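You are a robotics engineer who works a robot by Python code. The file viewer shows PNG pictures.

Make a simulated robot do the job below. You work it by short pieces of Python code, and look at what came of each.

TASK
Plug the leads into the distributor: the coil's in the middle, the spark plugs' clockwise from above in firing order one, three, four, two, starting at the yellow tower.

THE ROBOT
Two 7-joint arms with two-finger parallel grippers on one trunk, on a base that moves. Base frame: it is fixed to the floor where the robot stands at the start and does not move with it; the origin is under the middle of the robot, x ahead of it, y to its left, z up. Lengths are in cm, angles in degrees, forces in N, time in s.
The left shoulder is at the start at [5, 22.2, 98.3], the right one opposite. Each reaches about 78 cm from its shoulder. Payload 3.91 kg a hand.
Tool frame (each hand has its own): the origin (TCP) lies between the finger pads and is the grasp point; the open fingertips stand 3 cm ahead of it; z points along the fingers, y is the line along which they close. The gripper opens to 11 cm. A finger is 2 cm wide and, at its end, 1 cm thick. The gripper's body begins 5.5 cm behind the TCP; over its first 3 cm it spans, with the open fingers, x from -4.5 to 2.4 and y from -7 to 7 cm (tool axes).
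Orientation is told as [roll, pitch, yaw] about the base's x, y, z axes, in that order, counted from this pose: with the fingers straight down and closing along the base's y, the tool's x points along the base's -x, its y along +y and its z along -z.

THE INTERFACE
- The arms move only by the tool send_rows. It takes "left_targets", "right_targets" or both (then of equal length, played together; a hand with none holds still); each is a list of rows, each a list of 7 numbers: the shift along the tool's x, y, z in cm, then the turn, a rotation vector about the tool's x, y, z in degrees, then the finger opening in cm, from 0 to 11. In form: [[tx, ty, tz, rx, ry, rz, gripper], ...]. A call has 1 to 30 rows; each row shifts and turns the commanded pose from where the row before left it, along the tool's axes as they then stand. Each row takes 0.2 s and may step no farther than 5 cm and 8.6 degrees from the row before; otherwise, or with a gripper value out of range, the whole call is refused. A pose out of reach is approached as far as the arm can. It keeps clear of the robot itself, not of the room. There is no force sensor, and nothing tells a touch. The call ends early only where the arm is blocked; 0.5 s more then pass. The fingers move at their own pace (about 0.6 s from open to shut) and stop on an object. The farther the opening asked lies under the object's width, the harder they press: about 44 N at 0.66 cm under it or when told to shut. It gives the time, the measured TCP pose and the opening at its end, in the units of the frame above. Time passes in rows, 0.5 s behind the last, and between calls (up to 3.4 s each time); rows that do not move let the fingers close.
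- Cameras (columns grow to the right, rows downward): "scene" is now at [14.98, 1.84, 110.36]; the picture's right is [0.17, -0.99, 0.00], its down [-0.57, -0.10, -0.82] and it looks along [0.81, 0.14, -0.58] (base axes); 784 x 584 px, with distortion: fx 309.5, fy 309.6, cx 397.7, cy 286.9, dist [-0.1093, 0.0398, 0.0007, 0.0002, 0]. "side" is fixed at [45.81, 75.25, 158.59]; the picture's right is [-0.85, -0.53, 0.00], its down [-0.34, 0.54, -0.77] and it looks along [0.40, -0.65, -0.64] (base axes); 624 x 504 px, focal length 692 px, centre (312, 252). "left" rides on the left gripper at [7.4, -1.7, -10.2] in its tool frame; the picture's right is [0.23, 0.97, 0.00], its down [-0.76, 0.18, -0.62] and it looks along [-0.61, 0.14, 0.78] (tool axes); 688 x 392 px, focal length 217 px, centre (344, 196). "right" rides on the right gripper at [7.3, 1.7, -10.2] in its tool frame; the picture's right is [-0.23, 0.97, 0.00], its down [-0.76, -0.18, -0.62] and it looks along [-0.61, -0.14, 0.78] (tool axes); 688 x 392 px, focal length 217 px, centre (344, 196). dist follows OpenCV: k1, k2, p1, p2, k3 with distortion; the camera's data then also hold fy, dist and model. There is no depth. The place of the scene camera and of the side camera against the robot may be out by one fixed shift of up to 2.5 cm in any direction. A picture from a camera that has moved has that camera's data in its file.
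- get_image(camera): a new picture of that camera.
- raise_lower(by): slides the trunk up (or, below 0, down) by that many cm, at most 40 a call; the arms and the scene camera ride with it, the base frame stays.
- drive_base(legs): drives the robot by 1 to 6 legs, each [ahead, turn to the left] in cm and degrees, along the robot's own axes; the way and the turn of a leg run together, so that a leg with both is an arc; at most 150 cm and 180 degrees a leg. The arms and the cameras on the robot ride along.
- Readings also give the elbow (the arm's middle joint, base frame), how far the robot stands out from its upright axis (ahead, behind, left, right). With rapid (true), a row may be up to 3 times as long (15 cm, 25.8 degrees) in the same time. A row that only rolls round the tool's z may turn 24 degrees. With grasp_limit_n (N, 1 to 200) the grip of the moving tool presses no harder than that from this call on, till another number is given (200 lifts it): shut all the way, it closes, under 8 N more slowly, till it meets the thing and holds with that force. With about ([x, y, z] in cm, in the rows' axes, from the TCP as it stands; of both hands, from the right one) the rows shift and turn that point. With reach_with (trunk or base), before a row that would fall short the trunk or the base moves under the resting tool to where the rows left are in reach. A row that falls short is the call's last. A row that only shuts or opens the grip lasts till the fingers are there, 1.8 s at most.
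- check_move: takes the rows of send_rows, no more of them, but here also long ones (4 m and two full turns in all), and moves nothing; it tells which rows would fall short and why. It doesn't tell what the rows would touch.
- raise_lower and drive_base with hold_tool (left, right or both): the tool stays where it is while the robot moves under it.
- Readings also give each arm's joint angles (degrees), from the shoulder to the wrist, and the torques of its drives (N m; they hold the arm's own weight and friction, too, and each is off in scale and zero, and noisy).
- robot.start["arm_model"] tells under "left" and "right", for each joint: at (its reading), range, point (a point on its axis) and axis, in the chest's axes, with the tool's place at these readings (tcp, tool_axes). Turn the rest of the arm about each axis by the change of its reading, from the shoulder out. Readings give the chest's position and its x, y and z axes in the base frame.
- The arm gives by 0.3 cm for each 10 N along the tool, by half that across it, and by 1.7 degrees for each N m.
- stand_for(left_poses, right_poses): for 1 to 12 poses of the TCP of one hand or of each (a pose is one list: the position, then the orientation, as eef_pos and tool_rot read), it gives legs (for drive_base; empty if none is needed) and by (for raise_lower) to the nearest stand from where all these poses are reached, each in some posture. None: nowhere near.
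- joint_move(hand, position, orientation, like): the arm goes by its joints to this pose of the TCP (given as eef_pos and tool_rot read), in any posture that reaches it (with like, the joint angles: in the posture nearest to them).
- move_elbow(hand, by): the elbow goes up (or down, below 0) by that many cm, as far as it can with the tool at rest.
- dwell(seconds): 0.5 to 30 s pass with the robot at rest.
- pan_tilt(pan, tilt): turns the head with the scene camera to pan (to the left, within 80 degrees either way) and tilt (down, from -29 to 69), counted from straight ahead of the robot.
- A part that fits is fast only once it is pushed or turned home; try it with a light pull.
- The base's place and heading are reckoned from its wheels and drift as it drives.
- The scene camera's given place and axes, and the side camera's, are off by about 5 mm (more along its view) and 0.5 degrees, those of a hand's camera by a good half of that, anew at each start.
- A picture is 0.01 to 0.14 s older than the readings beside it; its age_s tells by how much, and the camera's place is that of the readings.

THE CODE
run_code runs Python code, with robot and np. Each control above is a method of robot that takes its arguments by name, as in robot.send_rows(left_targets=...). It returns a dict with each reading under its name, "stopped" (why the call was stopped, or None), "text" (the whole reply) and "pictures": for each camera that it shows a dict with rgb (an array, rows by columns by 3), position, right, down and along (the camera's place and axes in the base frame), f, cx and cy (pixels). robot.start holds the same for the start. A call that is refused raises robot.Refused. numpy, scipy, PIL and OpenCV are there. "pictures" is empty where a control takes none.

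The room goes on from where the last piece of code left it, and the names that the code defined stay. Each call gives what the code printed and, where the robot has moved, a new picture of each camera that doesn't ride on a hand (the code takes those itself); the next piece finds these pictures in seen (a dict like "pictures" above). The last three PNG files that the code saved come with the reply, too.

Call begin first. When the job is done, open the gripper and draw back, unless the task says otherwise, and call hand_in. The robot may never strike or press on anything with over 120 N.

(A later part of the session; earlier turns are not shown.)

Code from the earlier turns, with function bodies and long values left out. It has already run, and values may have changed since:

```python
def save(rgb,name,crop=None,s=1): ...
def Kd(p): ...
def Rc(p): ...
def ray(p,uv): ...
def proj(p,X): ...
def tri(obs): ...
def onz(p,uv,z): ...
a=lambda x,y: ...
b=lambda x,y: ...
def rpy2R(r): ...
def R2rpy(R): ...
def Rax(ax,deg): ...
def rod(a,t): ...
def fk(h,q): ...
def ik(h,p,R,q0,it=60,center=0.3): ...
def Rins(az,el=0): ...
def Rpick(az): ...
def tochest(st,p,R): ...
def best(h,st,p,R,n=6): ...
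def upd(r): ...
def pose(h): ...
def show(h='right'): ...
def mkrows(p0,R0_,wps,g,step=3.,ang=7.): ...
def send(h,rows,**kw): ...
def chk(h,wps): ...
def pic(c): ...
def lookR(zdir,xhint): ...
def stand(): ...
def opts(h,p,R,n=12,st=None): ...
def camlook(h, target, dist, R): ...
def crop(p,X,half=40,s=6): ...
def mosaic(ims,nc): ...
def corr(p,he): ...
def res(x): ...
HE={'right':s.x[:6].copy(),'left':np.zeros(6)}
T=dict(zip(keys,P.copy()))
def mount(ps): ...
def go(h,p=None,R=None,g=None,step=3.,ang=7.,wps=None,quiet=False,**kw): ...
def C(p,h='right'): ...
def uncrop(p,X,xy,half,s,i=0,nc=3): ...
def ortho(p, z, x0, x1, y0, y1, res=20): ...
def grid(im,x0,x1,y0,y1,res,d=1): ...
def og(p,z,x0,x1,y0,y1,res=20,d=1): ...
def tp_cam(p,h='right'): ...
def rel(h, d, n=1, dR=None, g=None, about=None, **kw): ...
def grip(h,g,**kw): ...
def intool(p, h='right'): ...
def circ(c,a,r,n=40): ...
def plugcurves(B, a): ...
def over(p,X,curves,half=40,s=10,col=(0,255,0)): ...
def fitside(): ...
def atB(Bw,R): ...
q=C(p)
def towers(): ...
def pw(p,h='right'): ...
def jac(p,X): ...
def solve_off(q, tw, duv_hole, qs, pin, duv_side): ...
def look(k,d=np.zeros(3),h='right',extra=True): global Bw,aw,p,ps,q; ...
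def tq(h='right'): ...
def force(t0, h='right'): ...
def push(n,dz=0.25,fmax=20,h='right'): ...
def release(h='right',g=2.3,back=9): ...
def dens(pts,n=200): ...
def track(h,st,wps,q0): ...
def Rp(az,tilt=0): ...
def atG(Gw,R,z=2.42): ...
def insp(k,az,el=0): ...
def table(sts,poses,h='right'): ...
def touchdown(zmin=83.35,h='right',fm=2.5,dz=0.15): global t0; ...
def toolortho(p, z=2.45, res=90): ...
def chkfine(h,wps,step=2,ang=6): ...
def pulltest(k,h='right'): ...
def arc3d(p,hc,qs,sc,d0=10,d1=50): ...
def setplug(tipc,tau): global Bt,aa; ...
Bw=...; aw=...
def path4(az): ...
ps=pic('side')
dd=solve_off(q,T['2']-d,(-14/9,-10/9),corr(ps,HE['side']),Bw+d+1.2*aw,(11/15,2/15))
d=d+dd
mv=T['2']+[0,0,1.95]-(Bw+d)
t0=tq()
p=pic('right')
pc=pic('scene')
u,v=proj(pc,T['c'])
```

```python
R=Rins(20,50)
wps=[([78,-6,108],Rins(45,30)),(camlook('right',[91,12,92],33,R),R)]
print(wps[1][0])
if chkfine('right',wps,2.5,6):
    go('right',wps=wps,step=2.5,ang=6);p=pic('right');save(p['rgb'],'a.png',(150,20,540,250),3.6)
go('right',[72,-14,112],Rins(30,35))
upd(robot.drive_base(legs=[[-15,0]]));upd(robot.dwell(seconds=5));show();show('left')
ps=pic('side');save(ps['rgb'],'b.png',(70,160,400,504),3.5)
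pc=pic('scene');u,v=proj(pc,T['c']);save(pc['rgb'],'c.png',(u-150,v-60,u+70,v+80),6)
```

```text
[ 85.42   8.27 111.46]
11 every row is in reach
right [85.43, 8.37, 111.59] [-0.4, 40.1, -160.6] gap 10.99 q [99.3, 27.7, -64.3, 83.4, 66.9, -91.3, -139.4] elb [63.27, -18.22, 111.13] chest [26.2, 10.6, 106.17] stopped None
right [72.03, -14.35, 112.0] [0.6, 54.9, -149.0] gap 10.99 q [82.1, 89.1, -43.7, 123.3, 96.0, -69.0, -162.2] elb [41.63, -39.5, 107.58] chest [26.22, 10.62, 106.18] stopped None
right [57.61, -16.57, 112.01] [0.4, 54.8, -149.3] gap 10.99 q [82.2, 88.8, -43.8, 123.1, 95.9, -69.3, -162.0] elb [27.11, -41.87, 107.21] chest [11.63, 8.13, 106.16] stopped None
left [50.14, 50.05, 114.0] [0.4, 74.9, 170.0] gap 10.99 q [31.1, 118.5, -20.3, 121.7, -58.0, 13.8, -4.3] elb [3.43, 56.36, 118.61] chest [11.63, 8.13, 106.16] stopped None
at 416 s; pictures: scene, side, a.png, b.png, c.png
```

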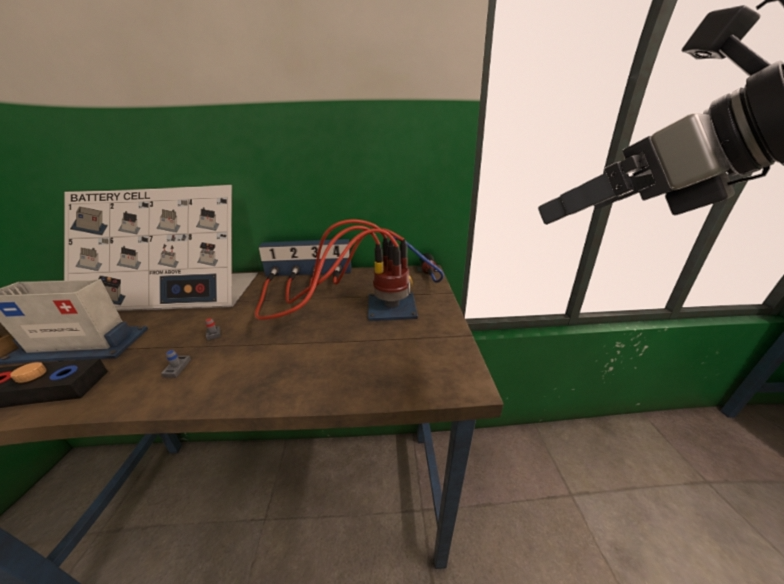

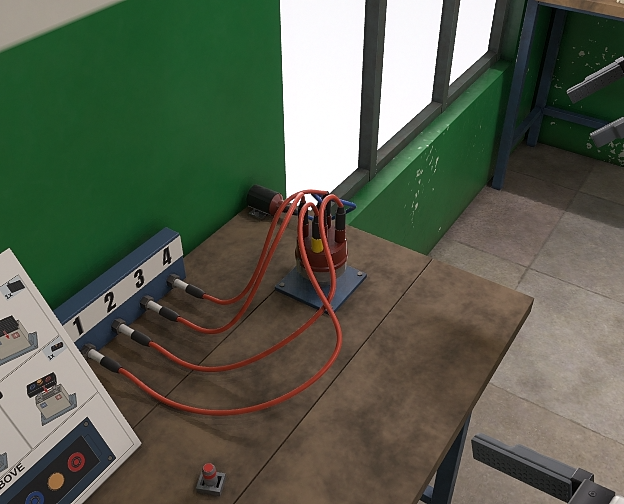

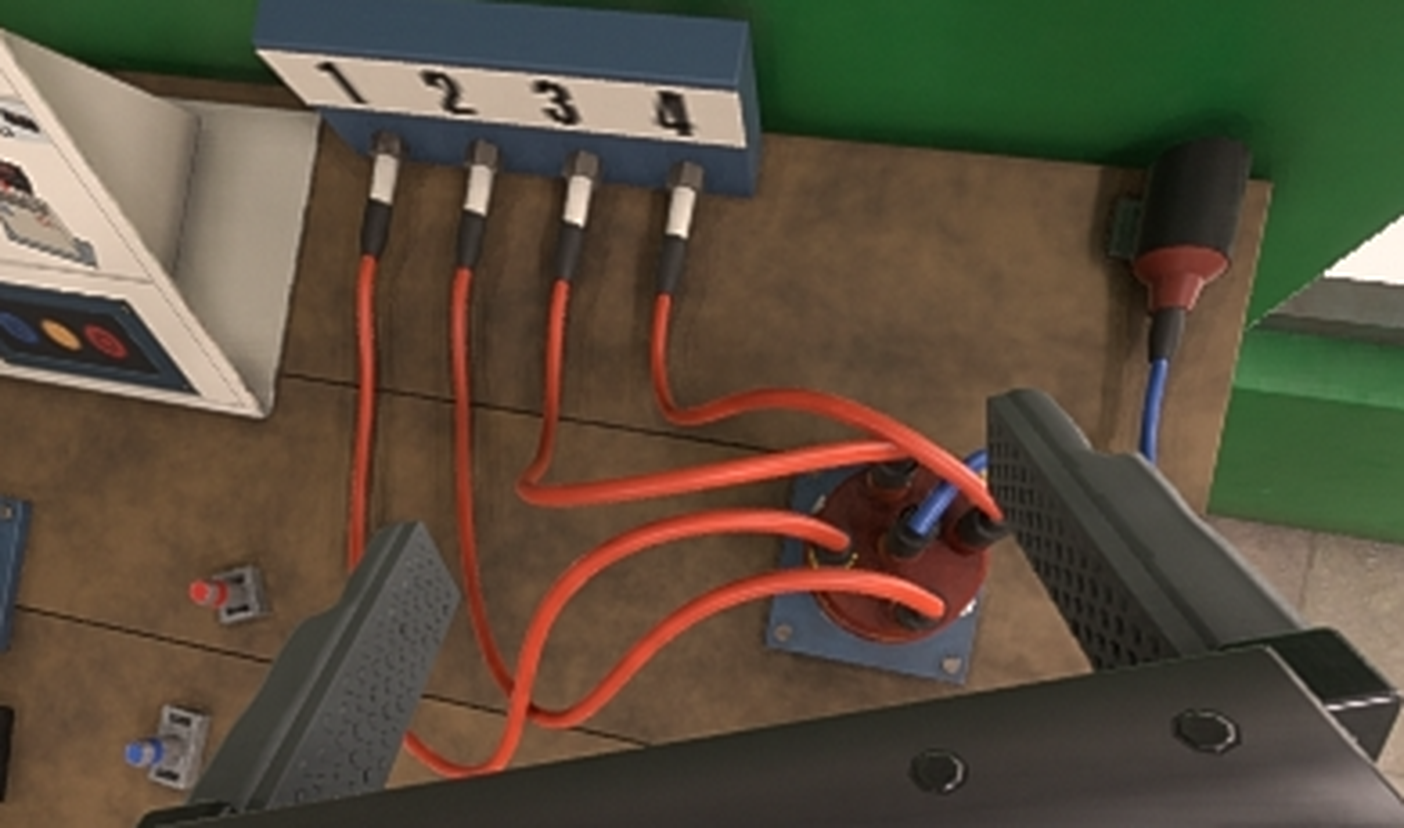

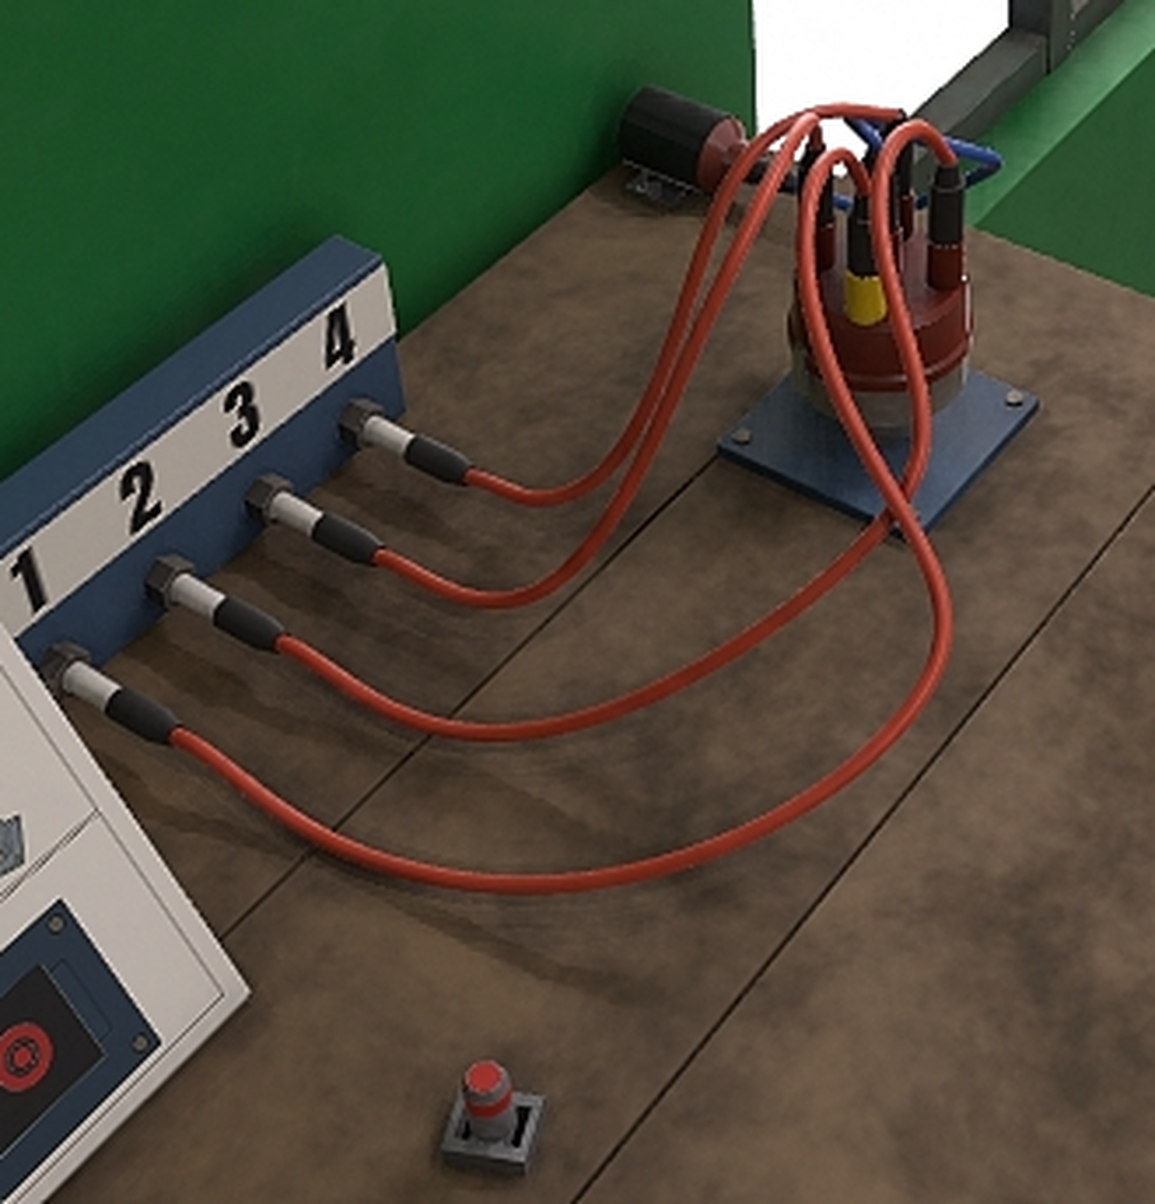

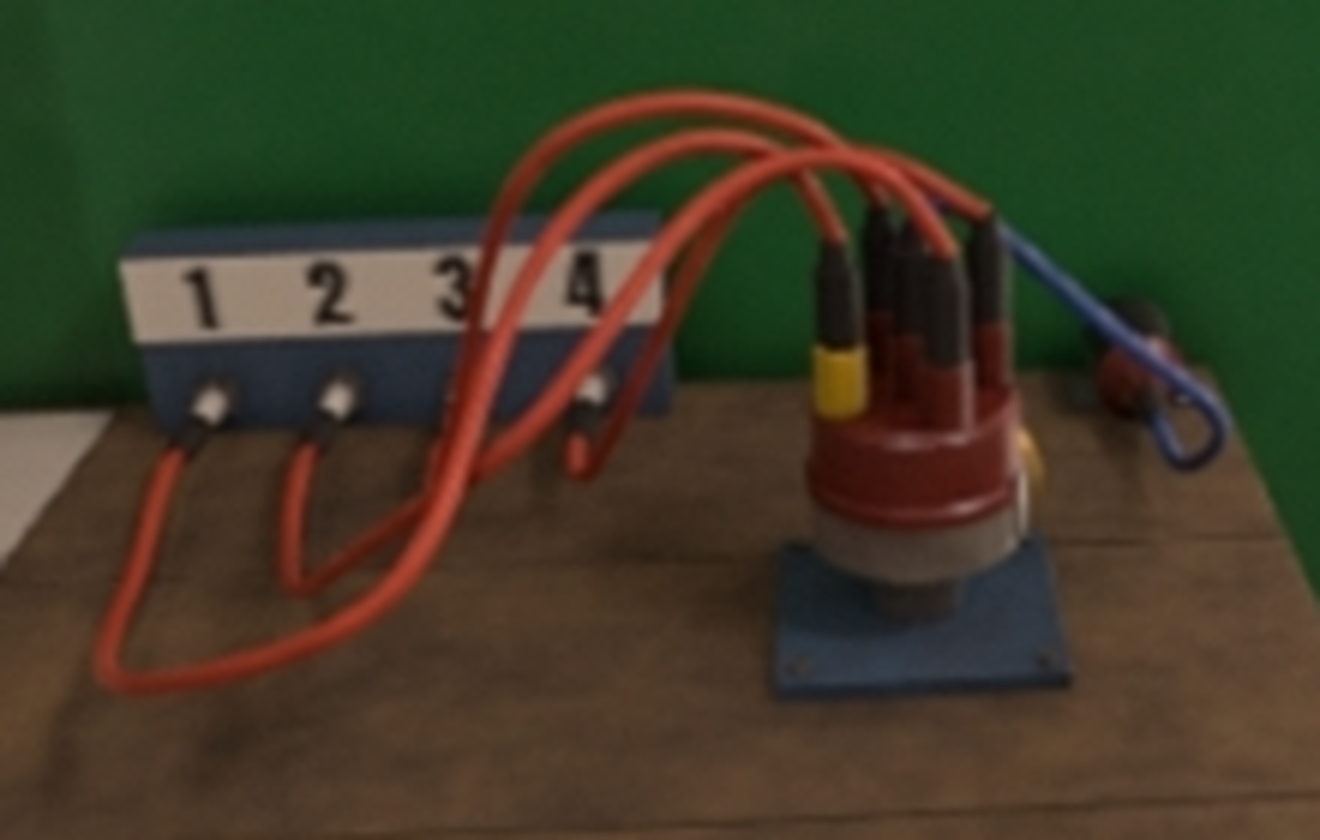

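Request:
hand_in()

```text
Handed in.
```

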